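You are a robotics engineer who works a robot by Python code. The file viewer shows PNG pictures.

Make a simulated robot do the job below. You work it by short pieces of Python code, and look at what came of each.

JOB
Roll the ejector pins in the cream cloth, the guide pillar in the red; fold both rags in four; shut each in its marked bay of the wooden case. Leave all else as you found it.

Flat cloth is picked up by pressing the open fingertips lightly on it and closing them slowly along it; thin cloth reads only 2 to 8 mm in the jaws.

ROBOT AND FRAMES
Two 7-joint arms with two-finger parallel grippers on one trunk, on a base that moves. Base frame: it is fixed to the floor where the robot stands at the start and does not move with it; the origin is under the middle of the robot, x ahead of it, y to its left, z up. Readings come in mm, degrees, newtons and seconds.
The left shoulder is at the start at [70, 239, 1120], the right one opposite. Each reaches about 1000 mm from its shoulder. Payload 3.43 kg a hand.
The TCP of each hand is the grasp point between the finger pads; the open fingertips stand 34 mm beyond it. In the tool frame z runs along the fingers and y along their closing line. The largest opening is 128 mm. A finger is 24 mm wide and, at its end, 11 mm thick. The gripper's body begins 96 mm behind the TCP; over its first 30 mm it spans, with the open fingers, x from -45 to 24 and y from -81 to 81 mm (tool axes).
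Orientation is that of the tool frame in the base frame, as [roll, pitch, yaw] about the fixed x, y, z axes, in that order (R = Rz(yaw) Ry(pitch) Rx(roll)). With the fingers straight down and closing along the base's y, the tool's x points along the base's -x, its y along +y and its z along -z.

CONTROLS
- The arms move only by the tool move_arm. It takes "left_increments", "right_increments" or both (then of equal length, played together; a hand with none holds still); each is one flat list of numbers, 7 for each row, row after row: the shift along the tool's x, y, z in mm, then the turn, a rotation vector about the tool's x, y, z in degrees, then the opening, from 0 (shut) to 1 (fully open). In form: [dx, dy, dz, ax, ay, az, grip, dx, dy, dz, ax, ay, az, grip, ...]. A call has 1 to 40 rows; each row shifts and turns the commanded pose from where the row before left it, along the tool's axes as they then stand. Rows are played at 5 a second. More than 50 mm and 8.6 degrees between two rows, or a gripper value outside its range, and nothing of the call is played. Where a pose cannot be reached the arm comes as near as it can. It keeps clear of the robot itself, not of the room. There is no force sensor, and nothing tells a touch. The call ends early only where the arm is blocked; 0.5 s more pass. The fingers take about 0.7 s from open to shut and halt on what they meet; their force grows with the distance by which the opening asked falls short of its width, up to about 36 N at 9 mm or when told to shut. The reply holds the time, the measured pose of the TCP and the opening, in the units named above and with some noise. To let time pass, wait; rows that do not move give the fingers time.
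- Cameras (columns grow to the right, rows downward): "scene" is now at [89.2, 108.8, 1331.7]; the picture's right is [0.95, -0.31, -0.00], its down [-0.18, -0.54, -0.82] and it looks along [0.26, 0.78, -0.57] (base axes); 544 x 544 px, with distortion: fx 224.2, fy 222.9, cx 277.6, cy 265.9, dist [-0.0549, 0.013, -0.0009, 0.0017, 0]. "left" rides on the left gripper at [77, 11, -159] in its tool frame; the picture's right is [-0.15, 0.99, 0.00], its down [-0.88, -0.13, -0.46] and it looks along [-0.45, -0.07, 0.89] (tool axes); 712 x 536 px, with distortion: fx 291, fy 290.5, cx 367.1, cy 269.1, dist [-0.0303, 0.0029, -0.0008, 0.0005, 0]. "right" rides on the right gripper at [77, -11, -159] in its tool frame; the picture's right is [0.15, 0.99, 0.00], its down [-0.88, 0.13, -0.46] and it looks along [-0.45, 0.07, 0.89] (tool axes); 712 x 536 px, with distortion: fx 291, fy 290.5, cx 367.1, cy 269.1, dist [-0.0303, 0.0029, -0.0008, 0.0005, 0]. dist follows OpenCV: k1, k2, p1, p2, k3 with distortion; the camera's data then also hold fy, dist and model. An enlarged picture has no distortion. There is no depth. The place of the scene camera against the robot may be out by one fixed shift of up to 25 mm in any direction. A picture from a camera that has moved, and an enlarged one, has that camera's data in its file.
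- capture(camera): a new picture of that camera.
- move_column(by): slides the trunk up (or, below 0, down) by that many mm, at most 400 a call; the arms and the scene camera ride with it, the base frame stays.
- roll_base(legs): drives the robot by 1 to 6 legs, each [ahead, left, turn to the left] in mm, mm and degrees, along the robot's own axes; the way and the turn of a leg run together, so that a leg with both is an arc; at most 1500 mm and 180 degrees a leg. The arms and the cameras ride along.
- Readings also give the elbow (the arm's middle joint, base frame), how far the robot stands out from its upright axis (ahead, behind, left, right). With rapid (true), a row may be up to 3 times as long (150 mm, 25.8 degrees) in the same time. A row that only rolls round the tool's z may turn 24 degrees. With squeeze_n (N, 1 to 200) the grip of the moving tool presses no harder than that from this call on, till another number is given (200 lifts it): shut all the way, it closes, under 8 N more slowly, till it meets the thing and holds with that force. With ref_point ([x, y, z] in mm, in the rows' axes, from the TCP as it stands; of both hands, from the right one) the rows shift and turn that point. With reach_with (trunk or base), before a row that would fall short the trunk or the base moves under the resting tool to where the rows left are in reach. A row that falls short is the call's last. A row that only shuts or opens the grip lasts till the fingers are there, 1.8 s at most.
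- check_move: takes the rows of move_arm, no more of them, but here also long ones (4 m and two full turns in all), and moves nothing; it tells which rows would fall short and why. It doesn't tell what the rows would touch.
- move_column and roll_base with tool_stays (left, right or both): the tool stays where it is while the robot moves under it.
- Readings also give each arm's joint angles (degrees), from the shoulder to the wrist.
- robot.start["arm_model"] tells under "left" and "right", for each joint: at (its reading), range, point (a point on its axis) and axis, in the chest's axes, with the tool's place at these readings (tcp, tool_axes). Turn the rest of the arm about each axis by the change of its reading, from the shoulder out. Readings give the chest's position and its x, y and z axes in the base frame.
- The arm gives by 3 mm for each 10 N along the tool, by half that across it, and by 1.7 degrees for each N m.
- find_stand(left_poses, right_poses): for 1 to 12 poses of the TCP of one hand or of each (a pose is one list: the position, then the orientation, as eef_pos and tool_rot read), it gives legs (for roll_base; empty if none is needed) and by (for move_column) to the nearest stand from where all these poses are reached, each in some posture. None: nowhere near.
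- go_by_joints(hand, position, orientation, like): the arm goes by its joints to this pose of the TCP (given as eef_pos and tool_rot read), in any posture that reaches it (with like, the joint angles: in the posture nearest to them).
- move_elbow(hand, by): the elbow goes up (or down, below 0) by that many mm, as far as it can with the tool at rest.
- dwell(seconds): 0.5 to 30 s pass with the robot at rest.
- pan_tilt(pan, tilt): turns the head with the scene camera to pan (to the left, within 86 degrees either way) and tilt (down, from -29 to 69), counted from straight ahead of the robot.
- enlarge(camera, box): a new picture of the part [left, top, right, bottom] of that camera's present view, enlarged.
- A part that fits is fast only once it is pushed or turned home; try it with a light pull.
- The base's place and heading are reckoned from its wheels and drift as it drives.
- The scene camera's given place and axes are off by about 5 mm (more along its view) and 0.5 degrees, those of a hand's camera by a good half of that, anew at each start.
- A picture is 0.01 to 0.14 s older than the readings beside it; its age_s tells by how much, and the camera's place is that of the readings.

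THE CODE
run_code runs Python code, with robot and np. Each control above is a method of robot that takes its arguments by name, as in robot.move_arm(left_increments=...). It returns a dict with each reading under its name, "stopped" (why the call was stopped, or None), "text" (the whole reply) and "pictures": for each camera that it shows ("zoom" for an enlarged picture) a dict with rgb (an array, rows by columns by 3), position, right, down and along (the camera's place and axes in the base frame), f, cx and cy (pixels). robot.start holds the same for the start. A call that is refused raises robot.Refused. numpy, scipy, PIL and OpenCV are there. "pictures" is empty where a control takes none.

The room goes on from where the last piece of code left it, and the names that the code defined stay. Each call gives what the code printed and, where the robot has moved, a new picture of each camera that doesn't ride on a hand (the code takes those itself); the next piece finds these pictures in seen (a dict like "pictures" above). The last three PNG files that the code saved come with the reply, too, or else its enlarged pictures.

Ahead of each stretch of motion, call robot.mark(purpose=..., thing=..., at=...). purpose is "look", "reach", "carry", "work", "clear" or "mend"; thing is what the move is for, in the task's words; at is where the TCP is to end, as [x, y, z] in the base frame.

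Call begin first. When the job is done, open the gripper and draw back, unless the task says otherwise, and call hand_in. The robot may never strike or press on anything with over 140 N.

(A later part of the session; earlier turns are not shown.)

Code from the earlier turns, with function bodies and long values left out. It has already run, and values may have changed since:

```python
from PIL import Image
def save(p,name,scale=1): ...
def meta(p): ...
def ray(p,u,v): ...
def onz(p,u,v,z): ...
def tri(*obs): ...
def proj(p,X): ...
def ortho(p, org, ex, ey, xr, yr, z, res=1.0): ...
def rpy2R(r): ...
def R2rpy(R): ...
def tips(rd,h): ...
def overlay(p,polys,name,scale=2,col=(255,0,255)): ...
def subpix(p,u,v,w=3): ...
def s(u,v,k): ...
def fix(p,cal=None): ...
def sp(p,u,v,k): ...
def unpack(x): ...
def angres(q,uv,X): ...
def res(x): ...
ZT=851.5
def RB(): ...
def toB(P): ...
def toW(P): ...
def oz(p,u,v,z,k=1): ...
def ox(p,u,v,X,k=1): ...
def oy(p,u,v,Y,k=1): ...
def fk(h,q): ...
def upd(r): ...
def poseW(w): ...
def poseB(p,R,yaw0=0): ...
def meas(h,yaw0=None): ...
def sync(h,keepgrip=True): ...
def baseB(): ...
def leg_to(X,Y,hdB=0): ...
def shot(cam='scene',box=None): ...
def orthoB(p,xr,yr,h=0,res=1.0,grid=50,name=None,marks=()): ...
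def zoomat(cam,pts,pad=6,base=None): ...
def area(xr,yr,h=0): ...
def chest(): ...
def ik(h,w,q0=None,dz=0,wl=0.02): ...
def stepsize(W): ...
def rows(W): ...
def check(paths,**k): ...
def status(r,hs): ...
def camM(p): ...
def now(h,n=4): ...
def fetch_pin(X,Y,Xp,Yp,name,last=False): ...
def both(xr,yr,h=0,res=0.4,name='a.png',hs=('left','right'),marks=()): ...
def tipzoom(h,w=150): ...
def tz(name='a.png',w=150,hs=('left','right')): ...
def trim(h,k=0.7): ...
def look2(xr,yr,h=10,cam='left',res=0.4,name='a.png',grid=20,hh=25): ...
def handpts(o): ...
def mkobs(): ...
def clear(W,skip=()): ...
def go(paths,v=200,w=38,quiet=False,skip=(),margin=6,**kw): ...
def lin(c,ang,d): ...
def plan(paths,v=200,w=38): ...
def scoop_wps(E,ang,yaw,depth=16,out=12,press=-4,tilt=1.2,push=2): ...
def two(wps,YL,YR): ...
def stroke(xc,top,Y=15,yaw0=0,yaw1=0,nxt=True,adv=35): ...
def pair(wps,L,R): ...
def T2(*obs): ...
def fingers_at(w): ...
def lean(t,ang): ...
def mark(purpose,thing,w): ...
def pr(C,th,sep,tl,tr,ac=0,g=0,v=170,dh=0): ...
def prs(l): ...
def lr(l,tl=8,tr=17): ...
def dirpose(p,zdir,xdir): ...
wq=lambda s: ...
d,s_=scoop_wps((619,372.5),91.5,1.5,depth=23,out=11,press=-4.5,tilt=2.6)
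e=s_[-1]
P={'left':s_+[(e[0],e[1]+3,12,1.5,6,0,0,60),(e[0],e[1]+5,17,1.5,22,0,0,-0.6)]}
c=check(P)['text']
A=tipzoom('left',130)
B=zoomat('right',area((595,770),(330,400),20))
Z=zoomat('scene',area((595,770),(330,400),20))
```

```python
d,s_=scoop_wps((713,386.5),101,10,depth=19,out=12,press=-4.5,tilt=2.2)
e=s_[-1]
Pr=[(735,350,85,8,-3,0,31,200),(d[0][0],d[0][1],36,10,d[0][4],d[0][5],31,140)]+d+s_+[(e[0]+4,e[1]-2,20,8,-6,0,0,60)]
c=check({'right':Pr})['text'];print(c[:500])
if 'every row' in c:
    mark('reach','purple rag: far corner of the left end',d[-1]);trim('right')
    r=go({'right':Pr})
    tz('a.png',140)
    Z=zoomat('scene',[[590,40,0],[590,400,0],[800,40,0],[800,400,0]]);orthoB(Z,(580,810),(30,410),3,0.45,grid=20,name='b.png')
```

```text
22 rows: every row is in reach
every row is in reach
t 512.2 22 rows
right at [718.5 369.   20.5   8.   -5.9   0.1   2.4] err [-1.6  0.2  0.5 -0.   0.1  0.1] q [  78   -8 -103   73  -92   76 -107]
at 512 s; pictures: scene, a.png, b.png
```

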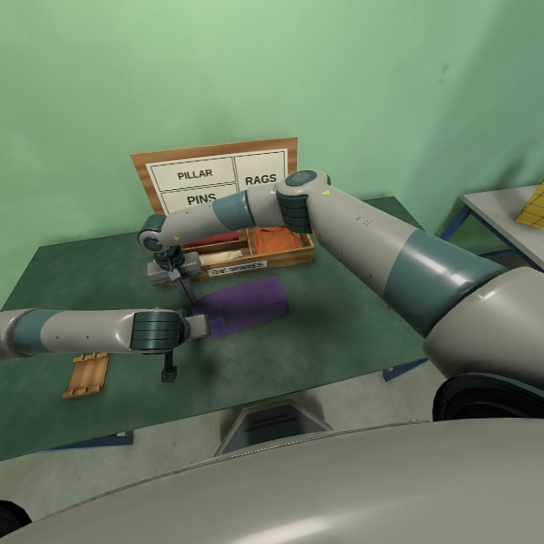

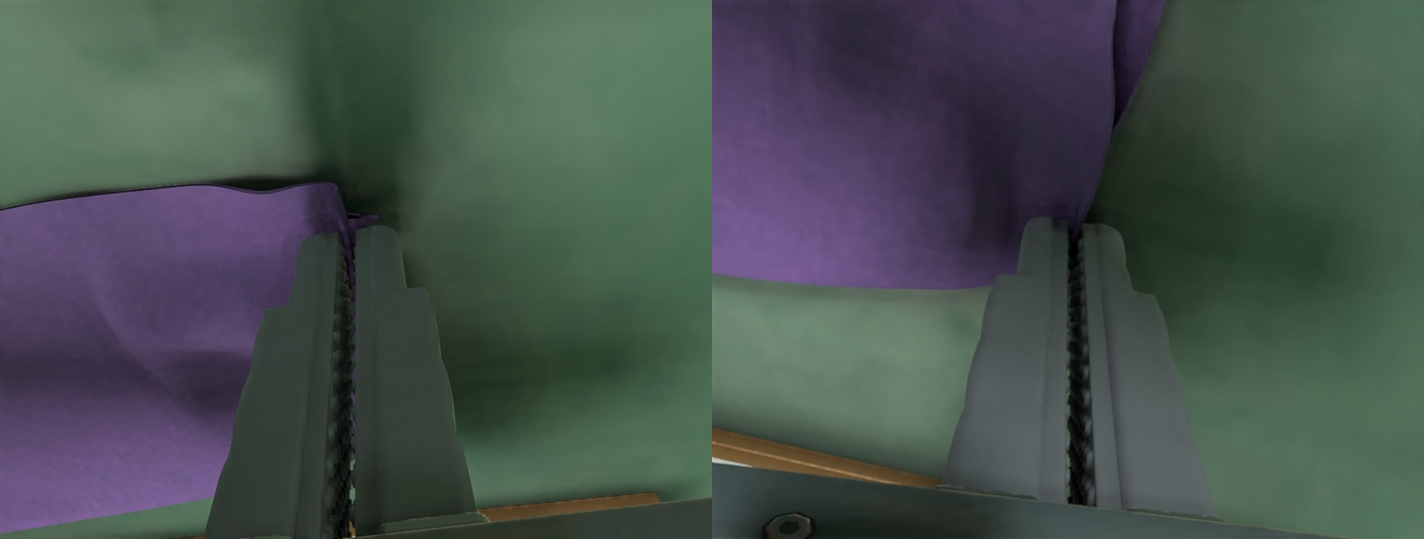

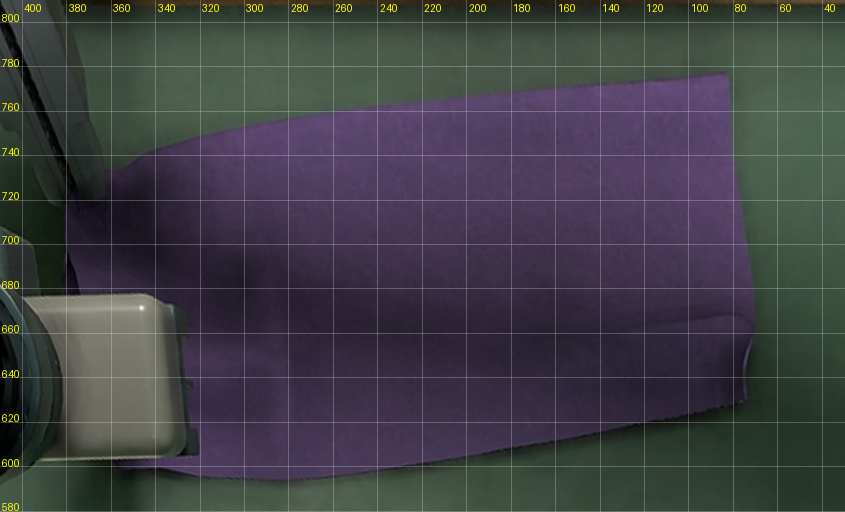

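```python
P={'left':[(621,325,50,3,16,-6,0,120),(625,275,90,4,12,0,0,150),(630,225,108,4,11,8,0,150),(636,170,72,4,11,16,0,150),(642,122,34,4,11,20,0,130),(645,96,19,4,11,20,0,80)],
   'right':[(728,334,52,6,-10,-6,0,120),(738,282,91,5,-12,0,0,150),(744,231,109,4,-13,8,0,150),(750,175,72,4,-13,16,0,150),(756,126,34,4,-13,20,0,130),(759,100,19,4,-13,20,0,80)]}
c=check(P)['text'];print(c[:500]);print({h:{k:round(float(d)) for k,d in clear(W).items() if d<60} for h,W in plan(P).items()})
if 'every row' in c:
    mark('work','purple rag: second fold',P['left'][-1])
    r=go(P)
    Z=zoomat('scene',[[600,50,0],[600,260,0],[800,50,0],[800,260,0]]);save(Z,'b.png',1.6)
    tz('c.png',150)
    Image.fromarray(np.hstack([np.array(orthoB(p,(590,800),(50,260),4,0.42,grid=20)) for p in (shot('left'),shot('right'),Z)])).save('a.png')
```

```text
12 rows: every row is in reach
every row is in reach
{'left': {}, 'right': {'front': 22, 'rwall': 37, 'div': 41, 'floor': 39}}
t 515.1 12 rows
left at [645.5  94.6  19.    4.1  10.9  20.4   3.2] err [ 0.5 -1.4  0.   0.1 -0.1  0.4] q [  77  -12 -110   91   72  -96  112]
right at [757.2  97.5  17.7   4.2 -13.1  19.8   2.4] err [-1.8 -2.5 -1.3  0.2 -0.1 -0.2] q [  72   34  -94   90  -82   68 -134]
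at 515 s; pictures: scene, b.png, c.png, a.png
```

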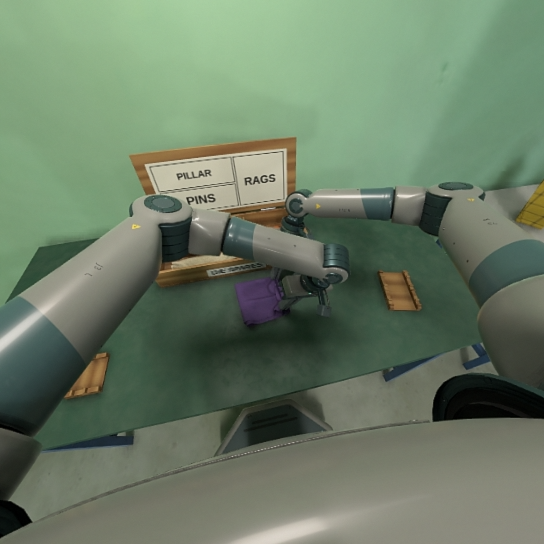

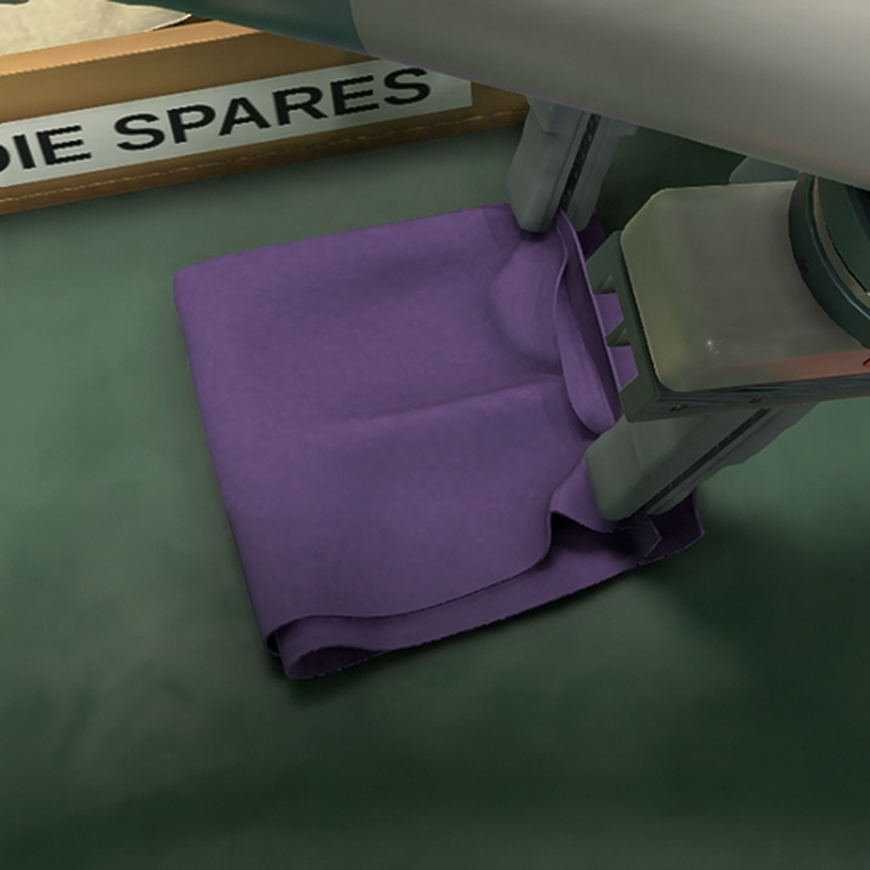

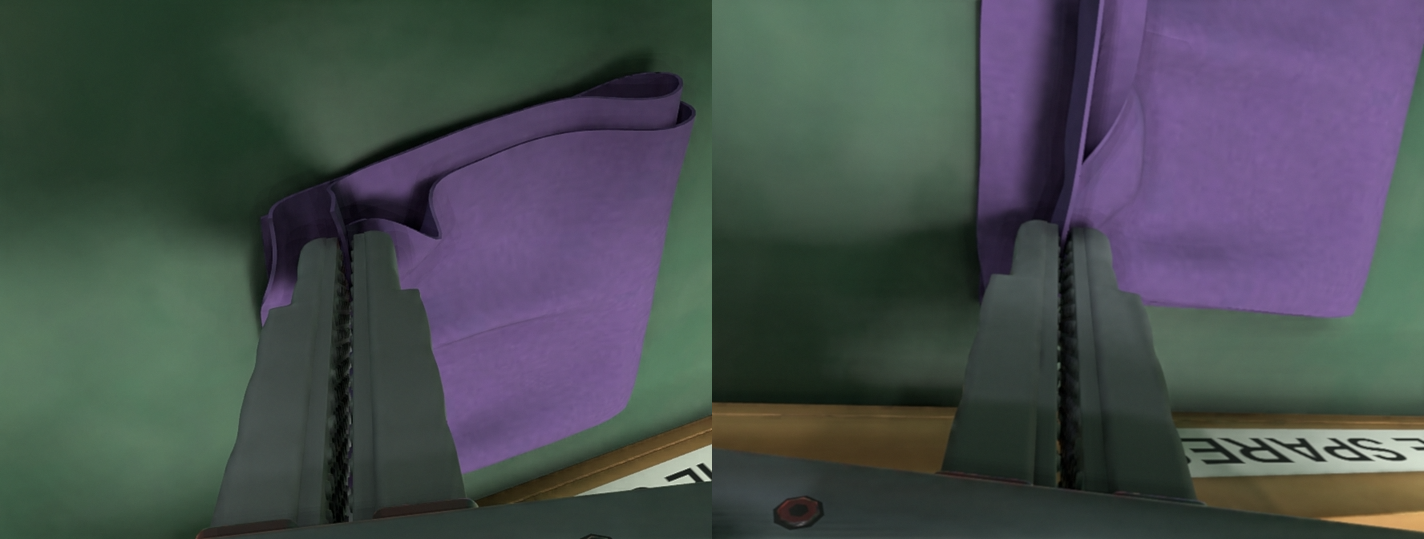

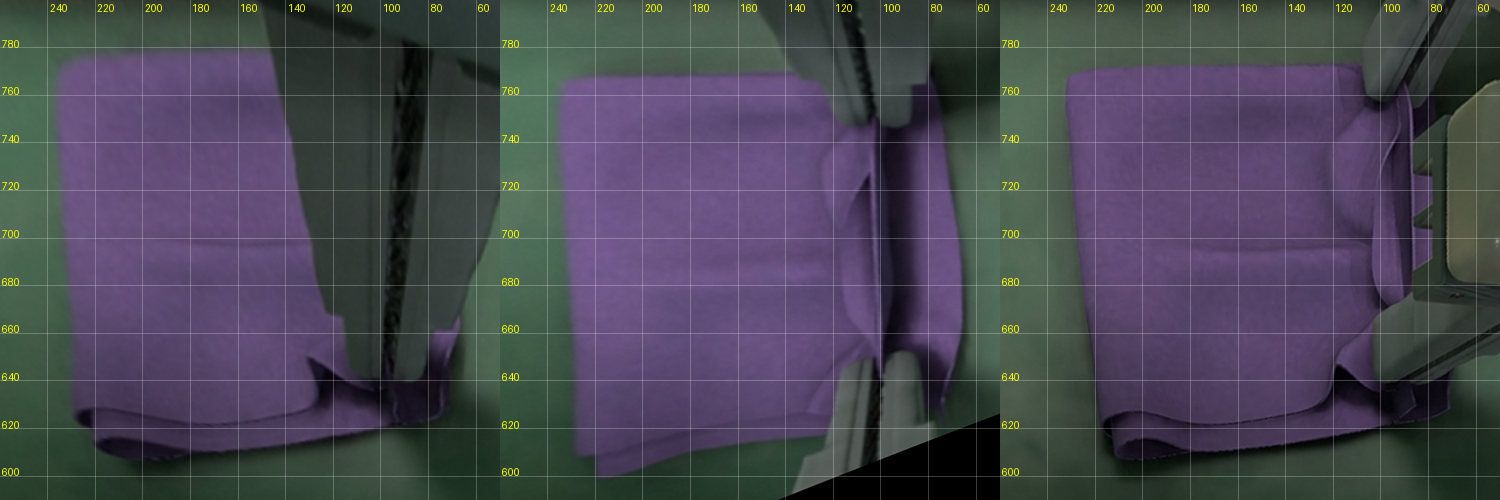

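```python
trim('left');trim('right')
P={'right':[(757,96,12,4,-5,14,0,-0.5),(756,86,16,4,0,6,38,-0.7),(756,86,-4.5,4,0,3.5,38,40)],
   'left':[(644,92,16,4,18,16,0,-0.5),(643,91,14,4,22,12,0,-0.7),(643,91,14,4,22,12,0,40)]}
c=check(P)['text'];print(c[:500])
if 'every row' in c:
    mark('reach','folded purple rag: all four layers, far corner',P['right'][-1])
    r=go(P)
    Z=zoomat('scene',[[620,50,0],[620,160,0],[790,50,0],[790,160,0]])
    Image.fromarray(np.hstack([tipzoom('right',110)['rgb'][:530],Z['rgb'][:530]])).save('a.png')
```

```text
8 rows: every row is in reach
every row is in reach
t 517.0 8 rows
right at [757.3  86.    1.4   4.2  -0.1   3.8  37.9] err [ 1.3 -0.   5.9  0.2 -0.1  0.3] q [  76   30 -102  100 -105   70 -111]
left at [643.3  89.5  14.5   3.8  22.   12.3   3.1] err [ 0.3 -1.5  0.5 -0.2 -0.   0.3] q [  77  -11 -113  102   59  -94  124]
at 517 s; pictures: scene, a.png
```

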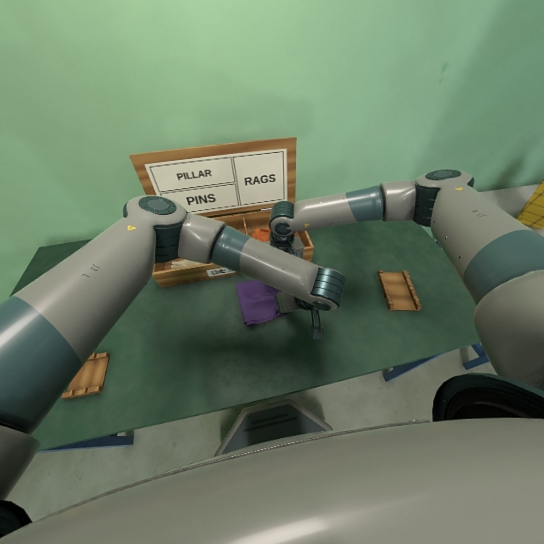

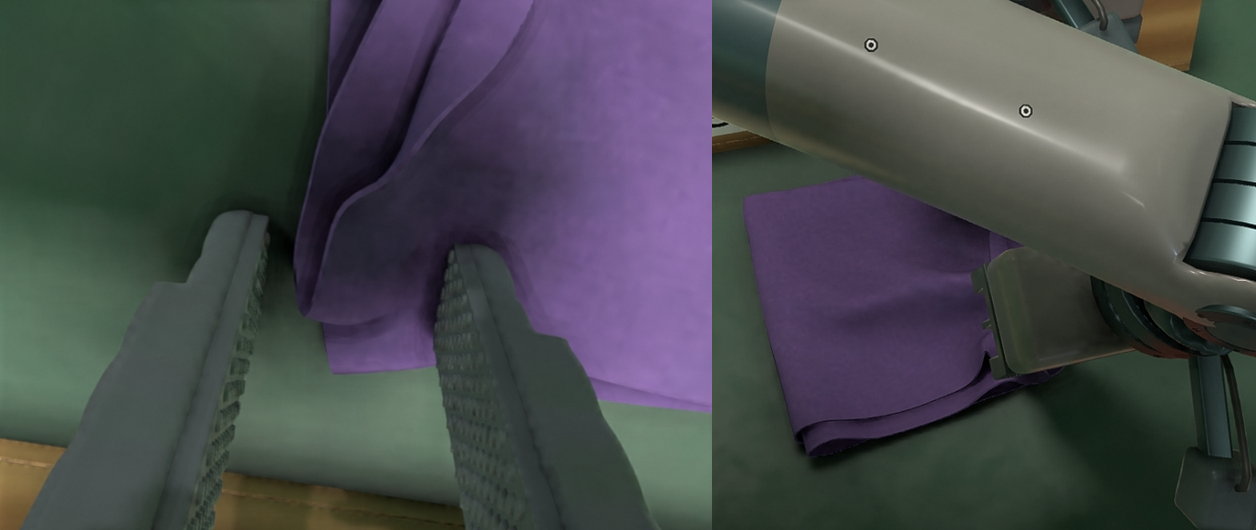

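```python
P={'right':[(756,95,-4.5,4,0,5.5,19,-0.9),(756,102,-4,4,0,4,0,-0.9),(756,102,-2,4,0,3,0,-0.4),(758,98,10,4,-8,6,0,60),(759,97,13,4,-22,8,0,-0.6)]}
c=check(P)['text'];print(c[:300]);print({h:{k:round(float(d)) for k,d in clear(W).items() if d<60} for h,W in plan(P).items()})
r=go(P)
A=zoomat('right',area((610,770),(55,130),25));B=zoomat('left',area((610,770),(55,130),25))
Image.fromarray(np.hstack([A['rgb'][:530],B['rgb'][:530]])).save('a.png')
Image.fromarray(np.hstack([np.array(orthoB(p,(600,780),(45,135),4,0.25,grid=10)) for p in (A,B)])).save('b.png')
```

```text
15 rows: every row is in reach
every row is in reach
{'right': {'front': 10, 'rwall': 55, 'div': 53, 'floor': 36}}
t 520.6 15 rows
right at [758.7  98.   14.3   4.2 -22.2   8.2   4.2] err [-0.3  1.   1.3  0.2 -0.2  0.2] q [  74   24  -96   77  -79   82 -134]
at 521 s; pictures: scene, a.png, b.png
```

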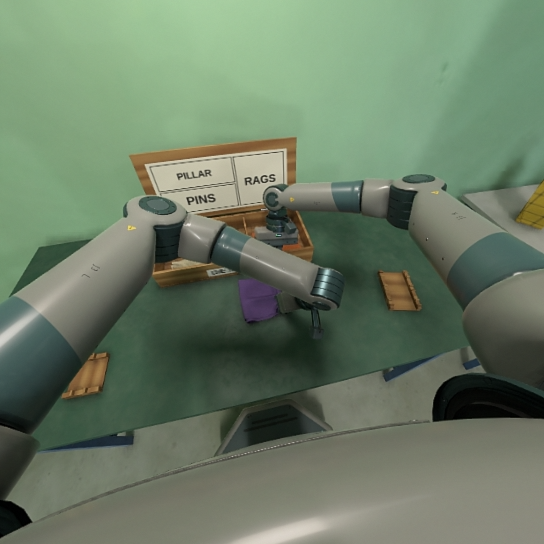

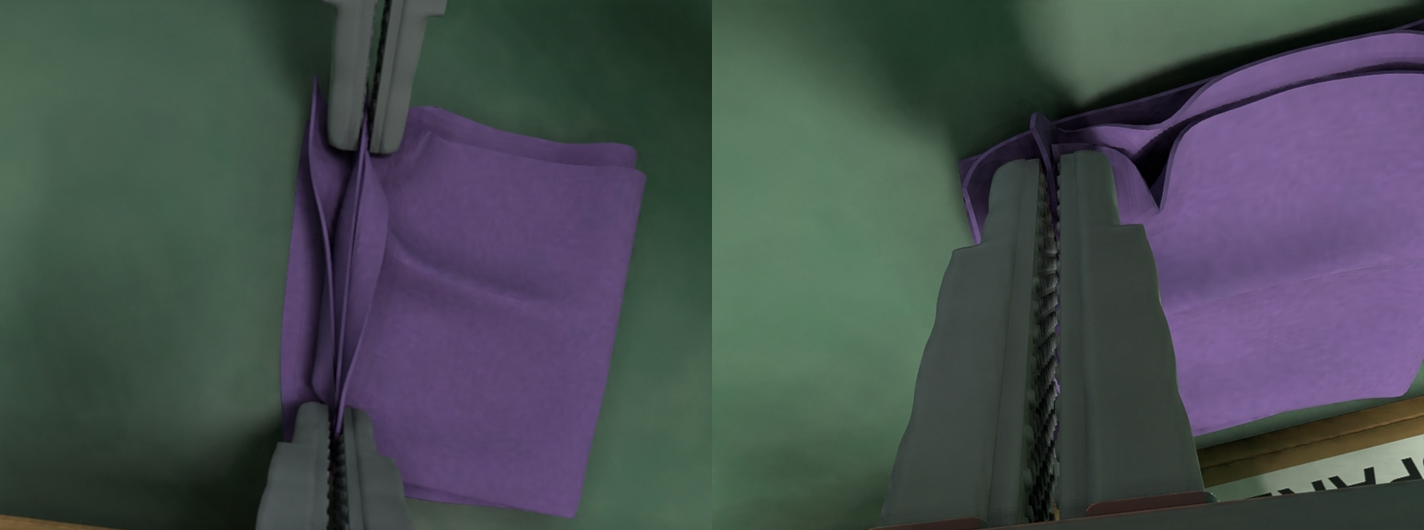

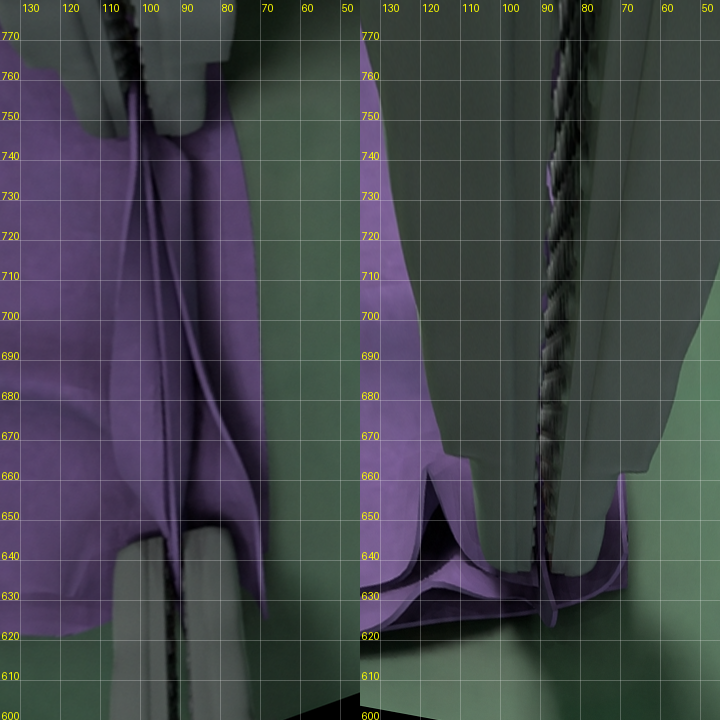

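```python
trim('left')
P={'left':[(645,85,17,4,12,9,30,-0.5),(647,82,17,4,0,6,44,-0.5),(647,81,-6.5,4,0,5.5,44,40)]}
c=check(P)['text'];print(c[:500])
if 'every row' in c:
    mark('reach','folded purple rag: all four layers, near corner',P['left'][-1])
    r=go(P)
    A=zoomat('right',area((620,700),(45,115),25))
    Image.fromarray(np.hstack([tipzoom('left',110)['rgb'][:530],A['rgb'][:530]])).save('a.png')
```

```text
7 rows: every row is in reach
every row is in reach
t 522.4 7 rows
left at [647.7  79.9   1.8   4.1  -0.1   5.2  44.1] err [ 0.7 -1.1  8.3  0.1 -0.1 -0.3] q [  74   -3 -104   92   74  -83  104]
at 523 s; pictures: scene, a.png
```

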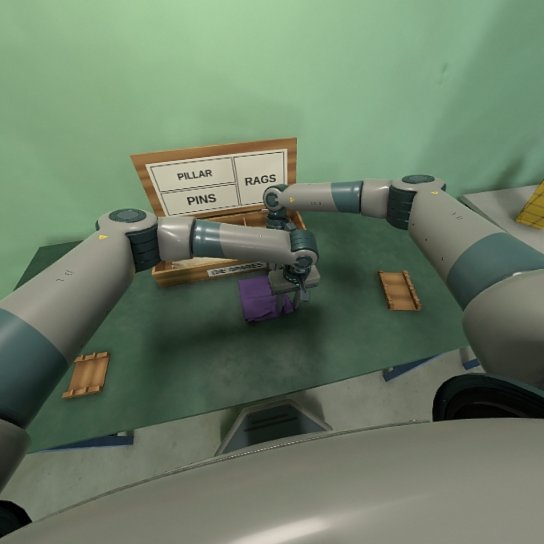

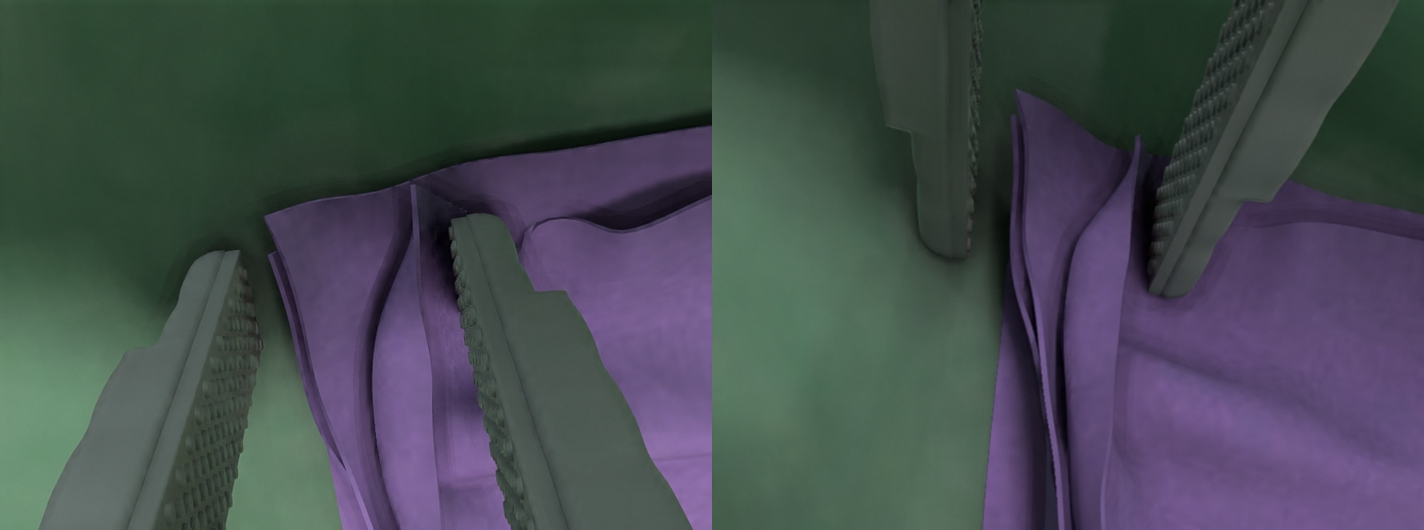

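```python
P={'left':[(647,86.5,-6.5,4,0,6.3,33,-0.5),(647,92,-6,4,0,7,21,-0.6),(647,99,-4,4,0,5,0,-0.9),(647,99,-2,4,0,4,0,-0.4),(646,101,22,4,5,4,0,70),(644,112,50,4,9,2,0,90)],
   'right':[(759,97,13,4,-22,8,0,-0.5),(759,97,13,4,-22,8,0,-0.6),(759,97,13,4,-22,8,0,-0.9),(759,97,13,4,-22,8,0,-0.4),(758,101,28,4,-19,5,0,70),(757,116,56,4,-15,2,0,90)]}
r=go(P)
A=zoomat('right',area((610,780),(55,240),55));B=zoomat('left',area((610,780),(55,240),55));Z=zoomat('scene',area((610,780),(55,240),55))
Image.fromarray(np.hstack([A['rgb'][:530],B['rgb'][:530]])).save('a.png');save(Z,'b.png',1.5)
```

```text
t 526.2 15 rows
left at [643.1 111.5  49.    4.    9.    2.    3.7] err [-0.9 -0.5 -1.   0.  -0.   0. ] q [  80    2 -105  109   67  -85  115]
right at [757.1 118.1  56.7   3.9 -15.4   2.2   4.2] err [ 0.1  2.1  0.7 -0.1 -0.4  0.2] q [  81   23  -99   87  -84   82 -121]
at 526 s; pictures: scene, a.png, b.png
```

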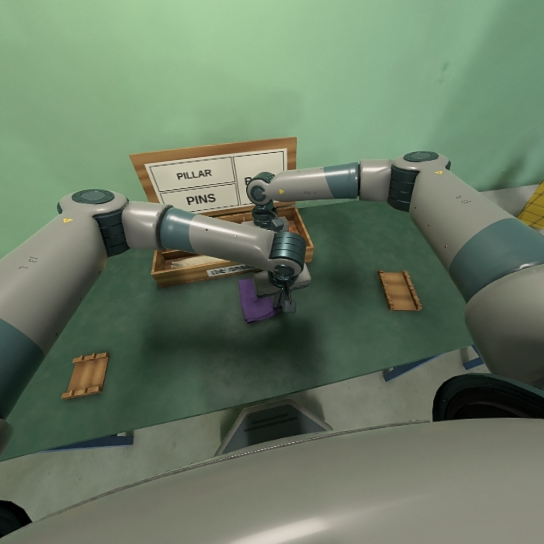

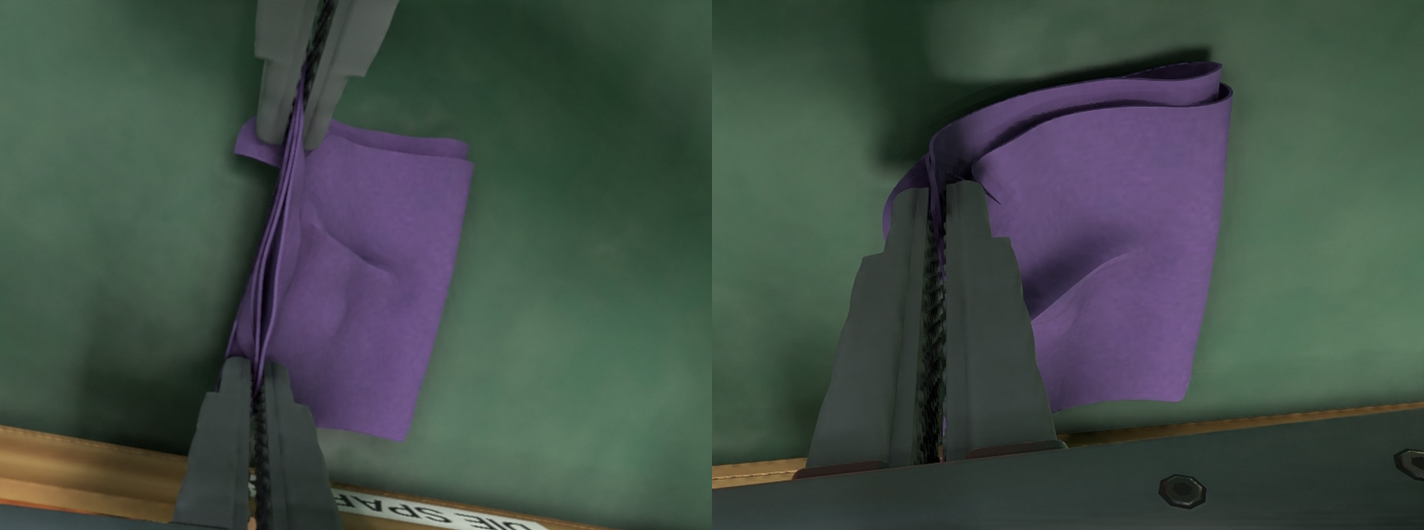

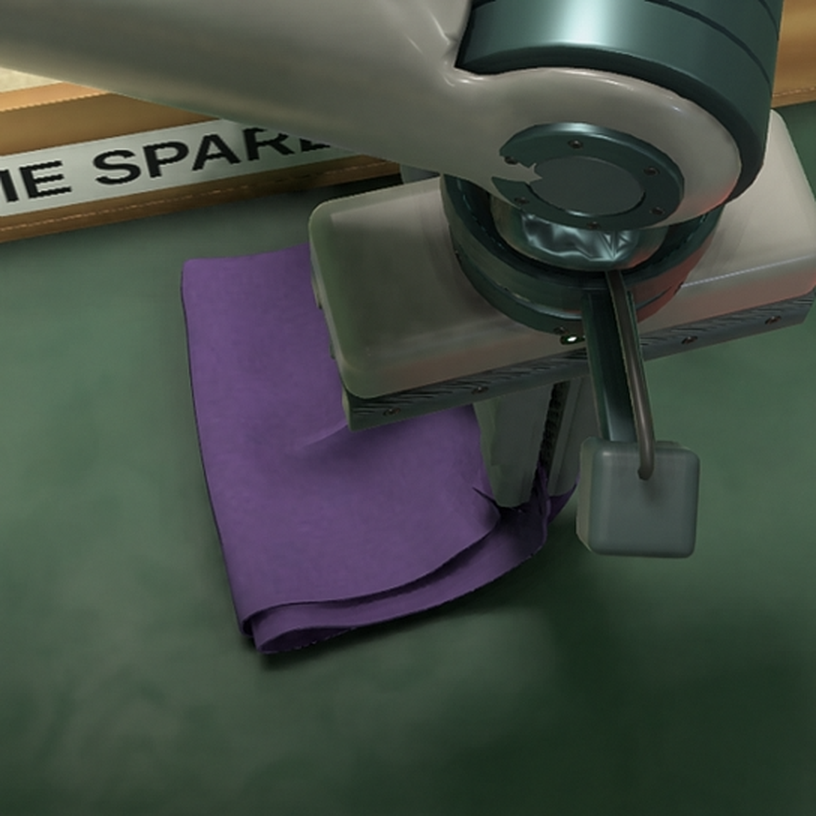

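```python
A=zoomat('right',area((620,680),(70,130),50));B=zoomat('left',area((620,680),(70,130),50));Z=zoomat('scene',area((620,680),(70,130),50))
Image.fromarray(np.hstack([A['rgb'][:539],B['rgb'][:539],Z['rgb'][:539]])).save('a.png')
```

```text
at 526 s; pictures: a.png
```

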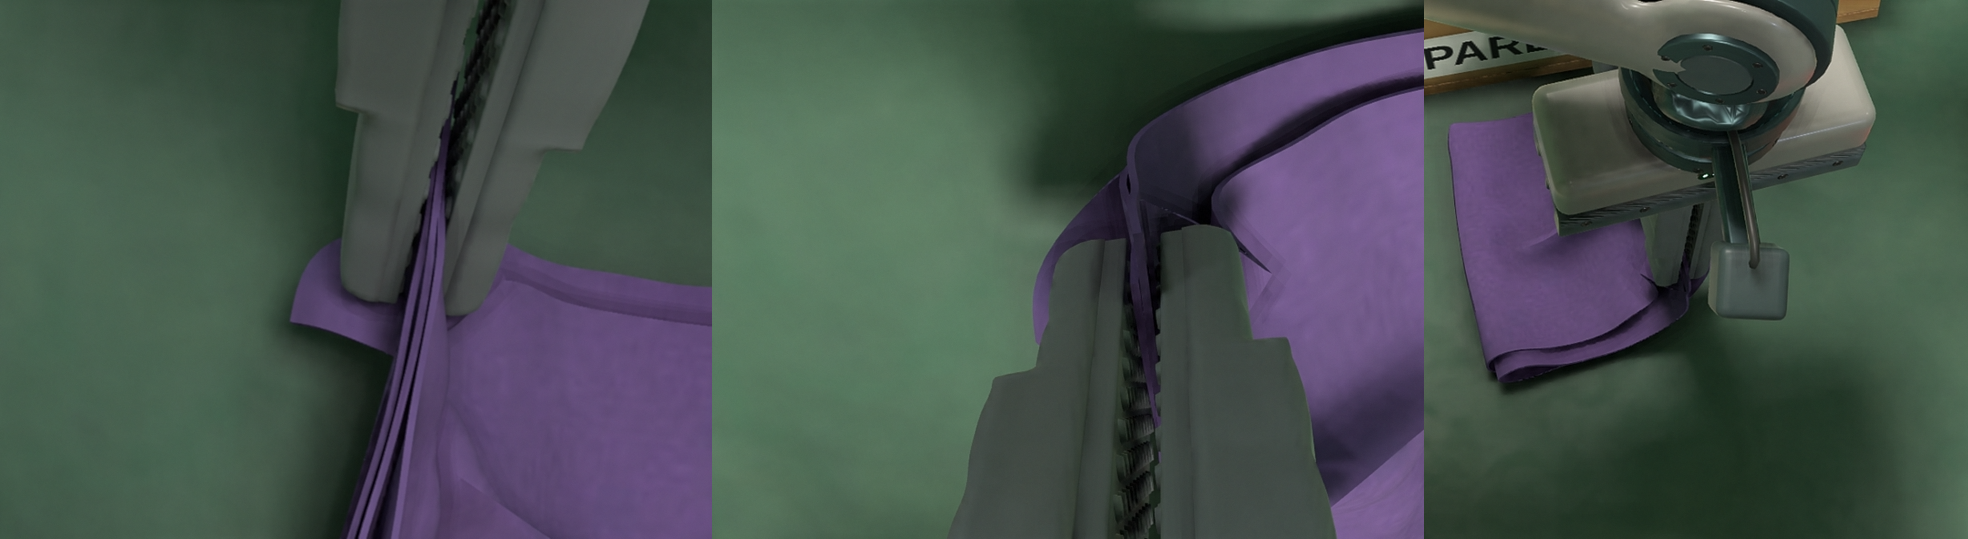

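```python
for hh in (0,10,20,30,40):
    q=oz(A,292,321,ZT+hh,1);q2=oz(A,392,355,ZT+hh,1);q3=oz(A,310,258,ZT+hh,1)
    print(hh,np.round(q[:2]),np.round(proj(fix(B),toW(q))[0]+[712,0]),np.round(q2[:2]),np.round(q3[:2]),np.round(proj(fix(B),toW(q3))[0]+[712,0]))
```

```text
0 [646.  90.] [1028.  187.] [648. 114.] [632.  92.] [1026.  117.]
10 [650.  90.] [1030.  230.] [651. 114.] [636.  92.] [1028.  162.]
20 [653.  90.] [1031.  275.] [655. 113.] [641.  92.] [1030.  210.]
30 [657.  90.] [1033.  322.] [658. 112.] [645.  92.] [1031.  260.]
40 [660.  90.] [1035.  372.] [662. 111.] [649.  92.] [1033.  313.]
at 526 s; pictures: none, as the robot has not moved
```

```python
P={'left':[(646,96,47,4,7,2,50,-0.6),(654,95,7,4,5,3,50,60),(654,104,6,4,5,3,26,-0.6),(654,111,7,4,5,2,0,-0.7),(654,111,9,4,5,2,0,-0.4),(648,113,45,4,9,2,0,80)]}
c=check(P)['text'];print(c[:300])
mark('mend','folded purple rag: all four layers, near corner',P['left'][3])
r=go(P)
A=zoomat('right',area((610,780),(55,240),55));B=zoomat('left',area((610,780),(55,240),55));Z=zoomat('scene',area((610,780),(55,240),55))
Image.fromarray(np.hstack([A['rgb'][:530],B['rgb'][:530]])).save('a.png');save(Z,'b.png',1.5)
```

```text
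16 rows: every row is in reach
every row is in reach
t 530.7 16 rows
left at [647.3 112.6  44.6   4.    9.1   2.    3.6] err [-0.7 -0.4 -0.4  0.   0.1  0. ] q [  79    2 -105  109   66  -84  115]
at 531 s; pictures: scene, a.png, b.png
```

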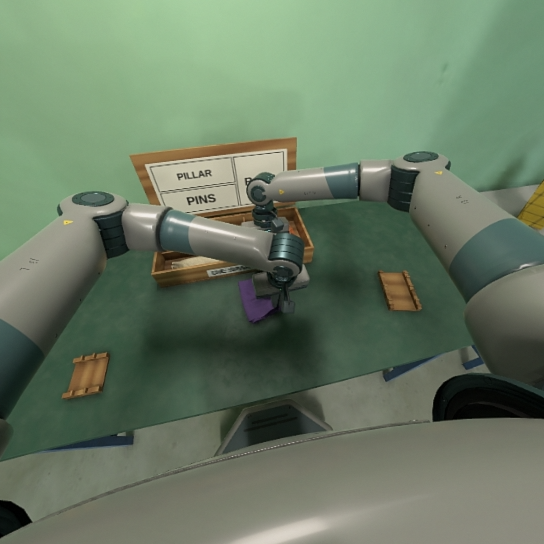

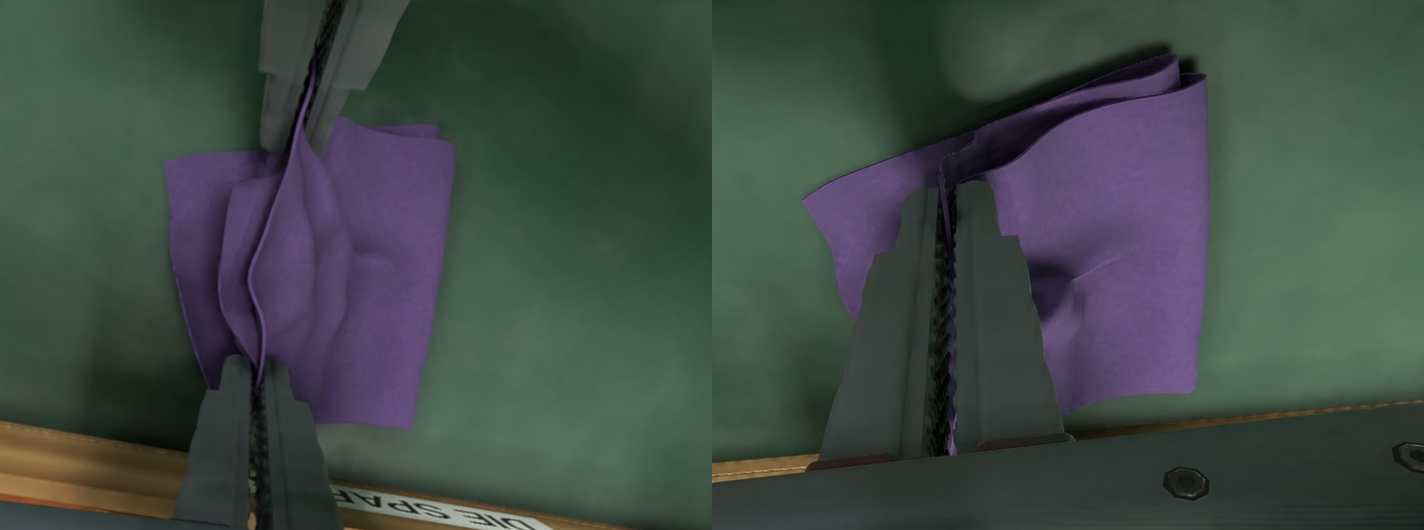

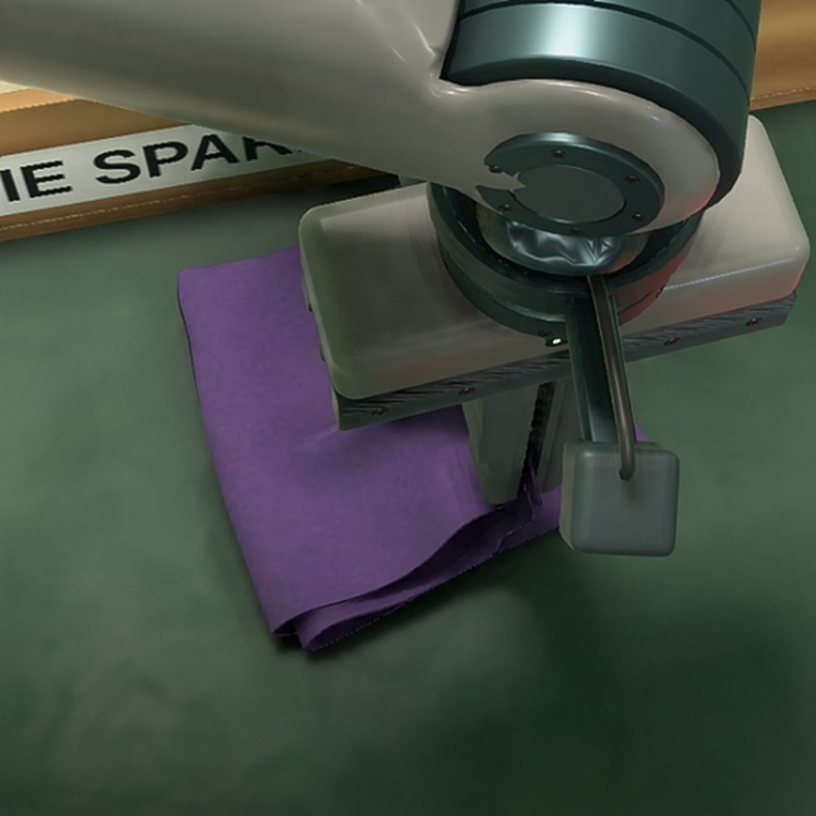

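```python
A2=zoomat('right',area((620,740),(45,130),40))
Image.fromarray(np.hstack([np.array(orthoB(p,(590,790),(35,255),2,0.36,grid=20)) for p in (A,B,Z)])).save('b.png');save(A2,'a.png',1.5)
```

```text
at 531 s; pictures: b.png, a.png
```

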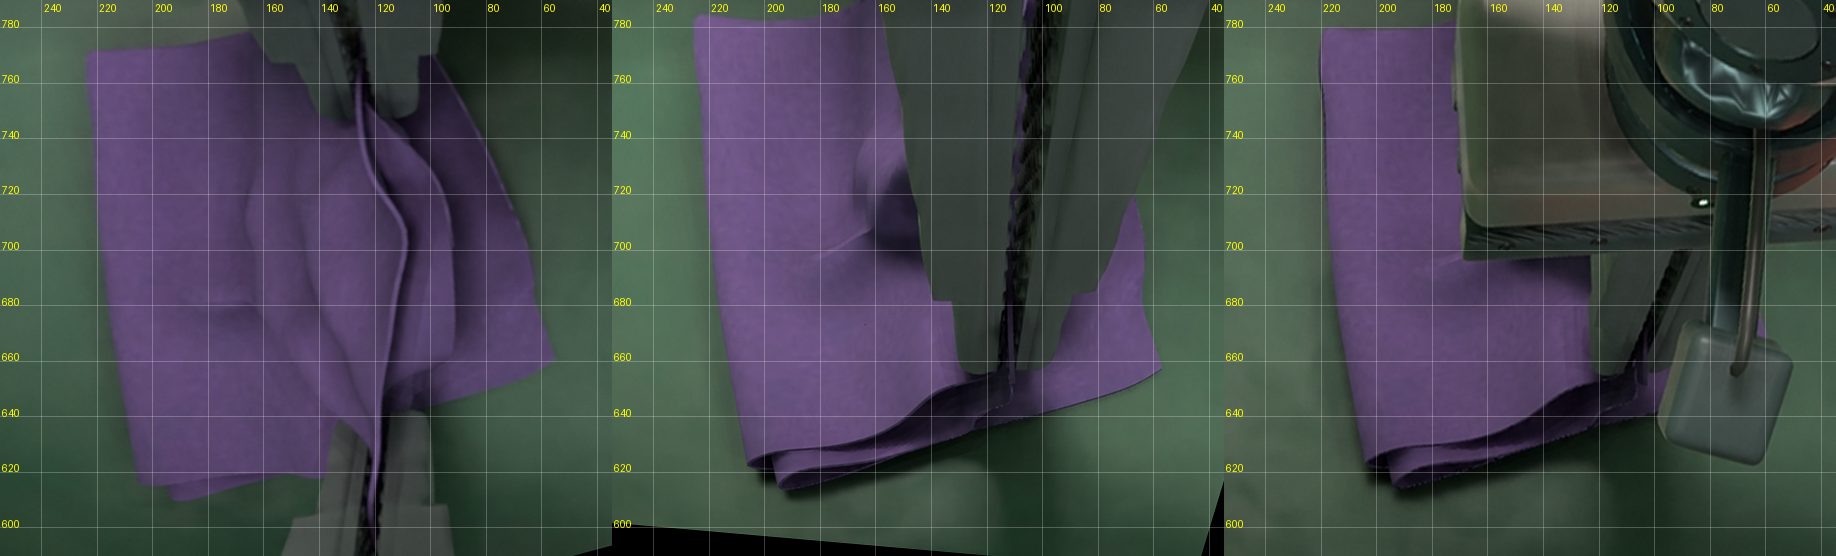

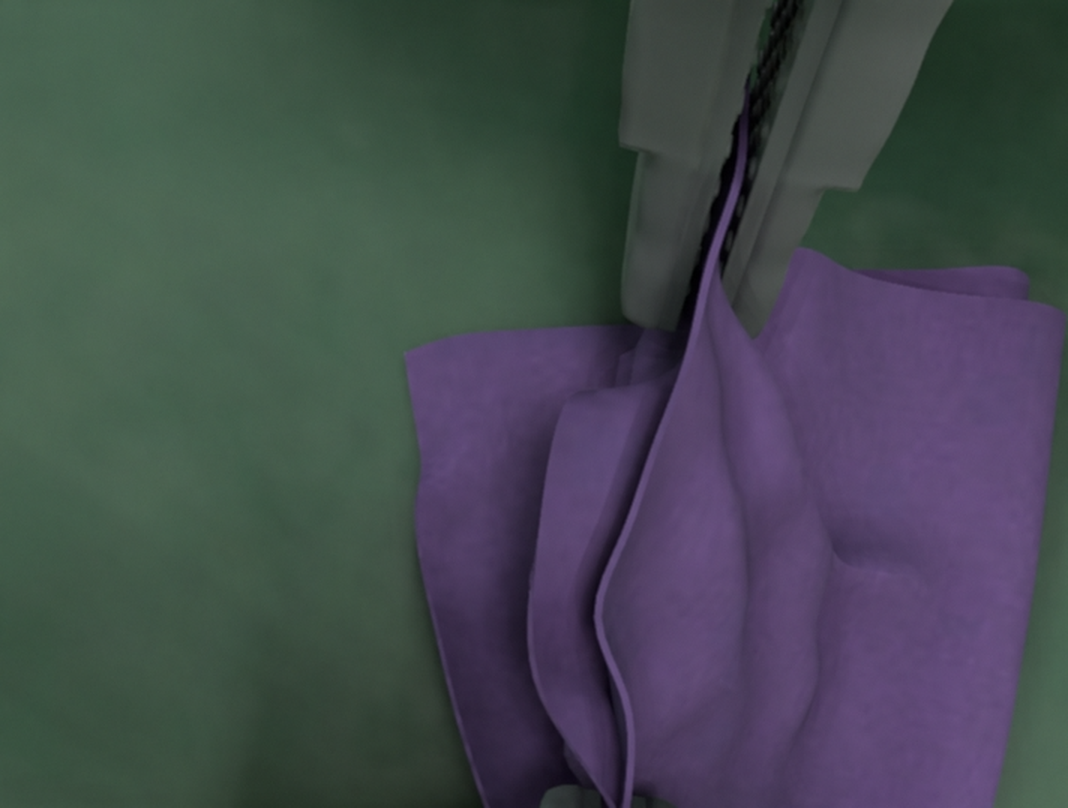

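```python
P={'left':[(650,102,20,6,4,4,0,70),(652,98,8,8,0,2,0,40),(654,76,8,8,0,2,56,-0.9),(654,76,26,8,0,2,56,60)],
   'right':[(759,106,28,4,-19,6,0,70),(760,101,14,4,-22,8,0,40),(760,101,13,4,-22,8,0,-0.9),(760,101,13,4,-22,8,0,60)]}
c=check(P)['text'];print(c[:300])
mark('mend','folded purple rag: smooth its near corner',P['left'][-1])
r=go(P)
A=zoomat('right',area((610,780),(45,230),25));B=zoomat('left',area((610,780),(45,230),25));A2=zoomat('right',area((620,720),(45,130),25))
Image.fromarray(np.hstack([A2['rgb'][:530],tipzoom('left',130)['rgb'][:530]])).save('a.png')
Image.fromarray(np.hstack([np.array(orthoB(p,(590,790),(30,245),3,0.32,grid=20)) for p in (A,B)])).save('b.png')
```

```text
9 rows: every row is in reach
every row is in reach
t 533.7 9 rows
left at [653.7  76.8  26.7   8.1  -0.1   2.1  56.4] err [-0.3  0.8  0.7  0.1 -0.1  0.1] q [  75   -1 -101   96   74  -83  108]
right at [759.  101.9  14.2   4.  -21.9   8.    3.9] err [-1.   0.9  1.2  0.   0.1  0. ] q [  75   24  -97   77  -78   81 -133]
at 534 s; pictures: scene, a.png, b.png
```

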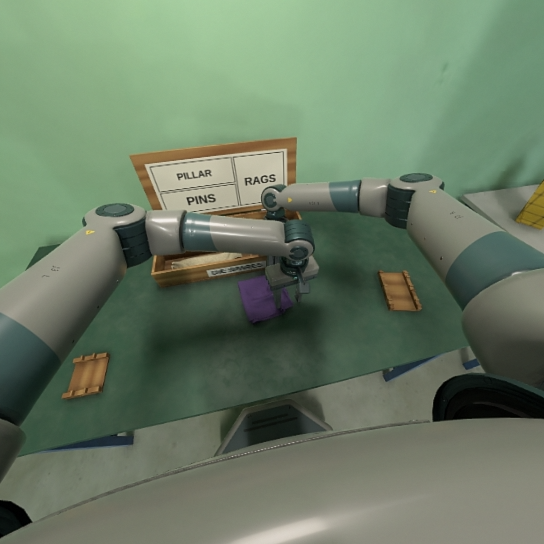

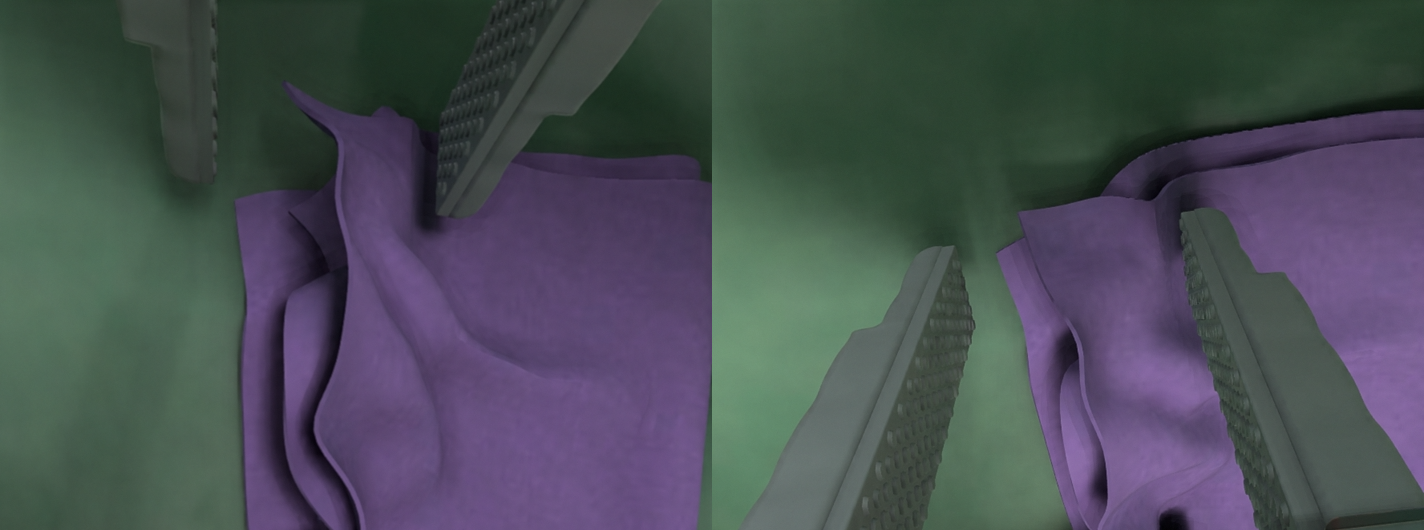

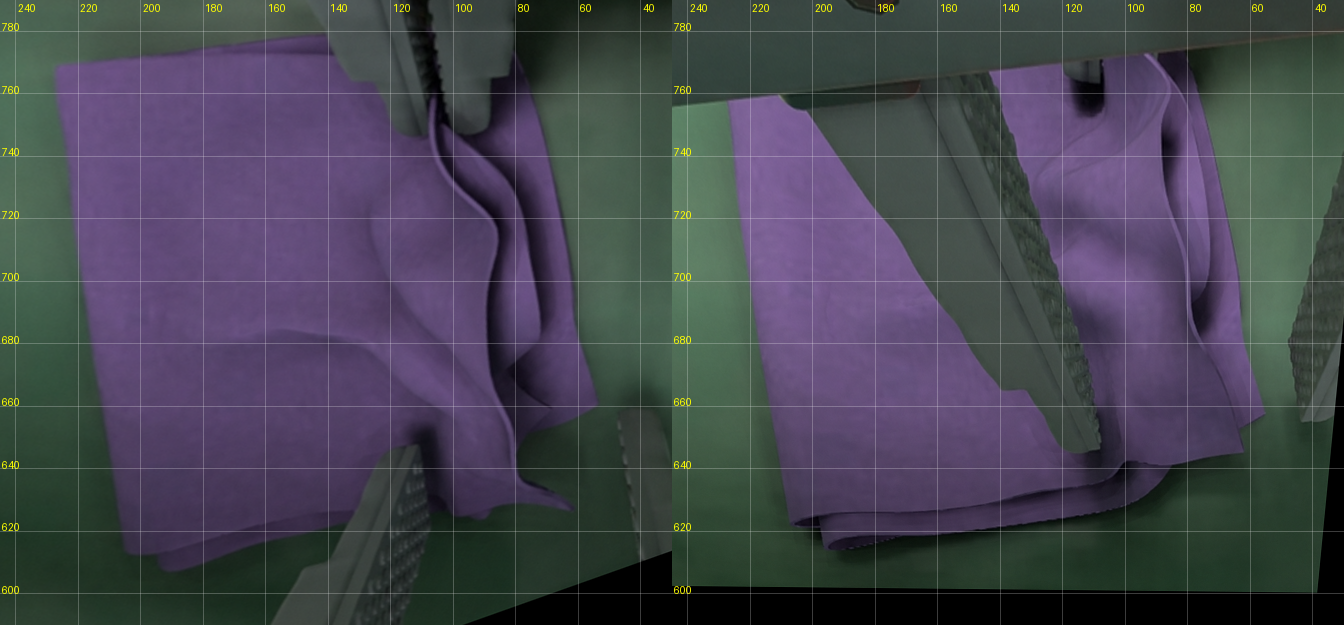

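```python
P={'right':[(760,90,13,4,-18,10,26,-0.5),(760,80,12,4,-15,12,26,50),(758,90,55,5,-14,6,30,120),(755,215,95,8,-16,0,36,200)],
   'left':[(650,90,50,8,2,1,50,-0.5),(645,120,60,8,2,0,44,100),(636,170,62,9,1,0,40,120),(630,200,55,9,0,0,38,200)]}
c=check(P)['text'];print(c[:300]);print({h:{k:round(float(d)) for k,d in clear(W).items() if d<60} for h,W in plan(P).items()})
if 'every row' in c:
    mark('mend','folded purple rag: go to its second fold',P['left'][-1])
    r=go(P)
    A=zoomat('right',area((600,780),(45,240),25));B=zoomat('left',area((600,780),(45,240),25))
    Image.fromarray(np.hstack([A['rgb'][:530],B['rgb'][:530]])).save('a.png')
    Image.fromarray(np.hstack([np.array(orthoB(p,(590,800),(30,250),5,0.32,grid=20)) for p in (A,B)])).save('b.png')
```

```text
10 rows: every row is in reach
every row is in reach
{'right': {'front': 9, 'rwall': 37, 'div': 43, 'floor': 35}, 'left': {}}
t 536.6 10 rows
right at [755.8 216.3  96.4   8.2 -16.1   0.2  36.2] err [ 0.8  1.3  1.4  0.2 -0.1  0.2] q [  83   10  -97   80  -80   86 -120]
left at [630.9 200.9  55.9   9.   -0.    0.1  38. ] err [ 0.9  0.9  0.9  0.  -0.   0.1] q [  79   17 -102  117   73  -82  112]
at 537 s; pictures: scene, a.png, b.png
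```

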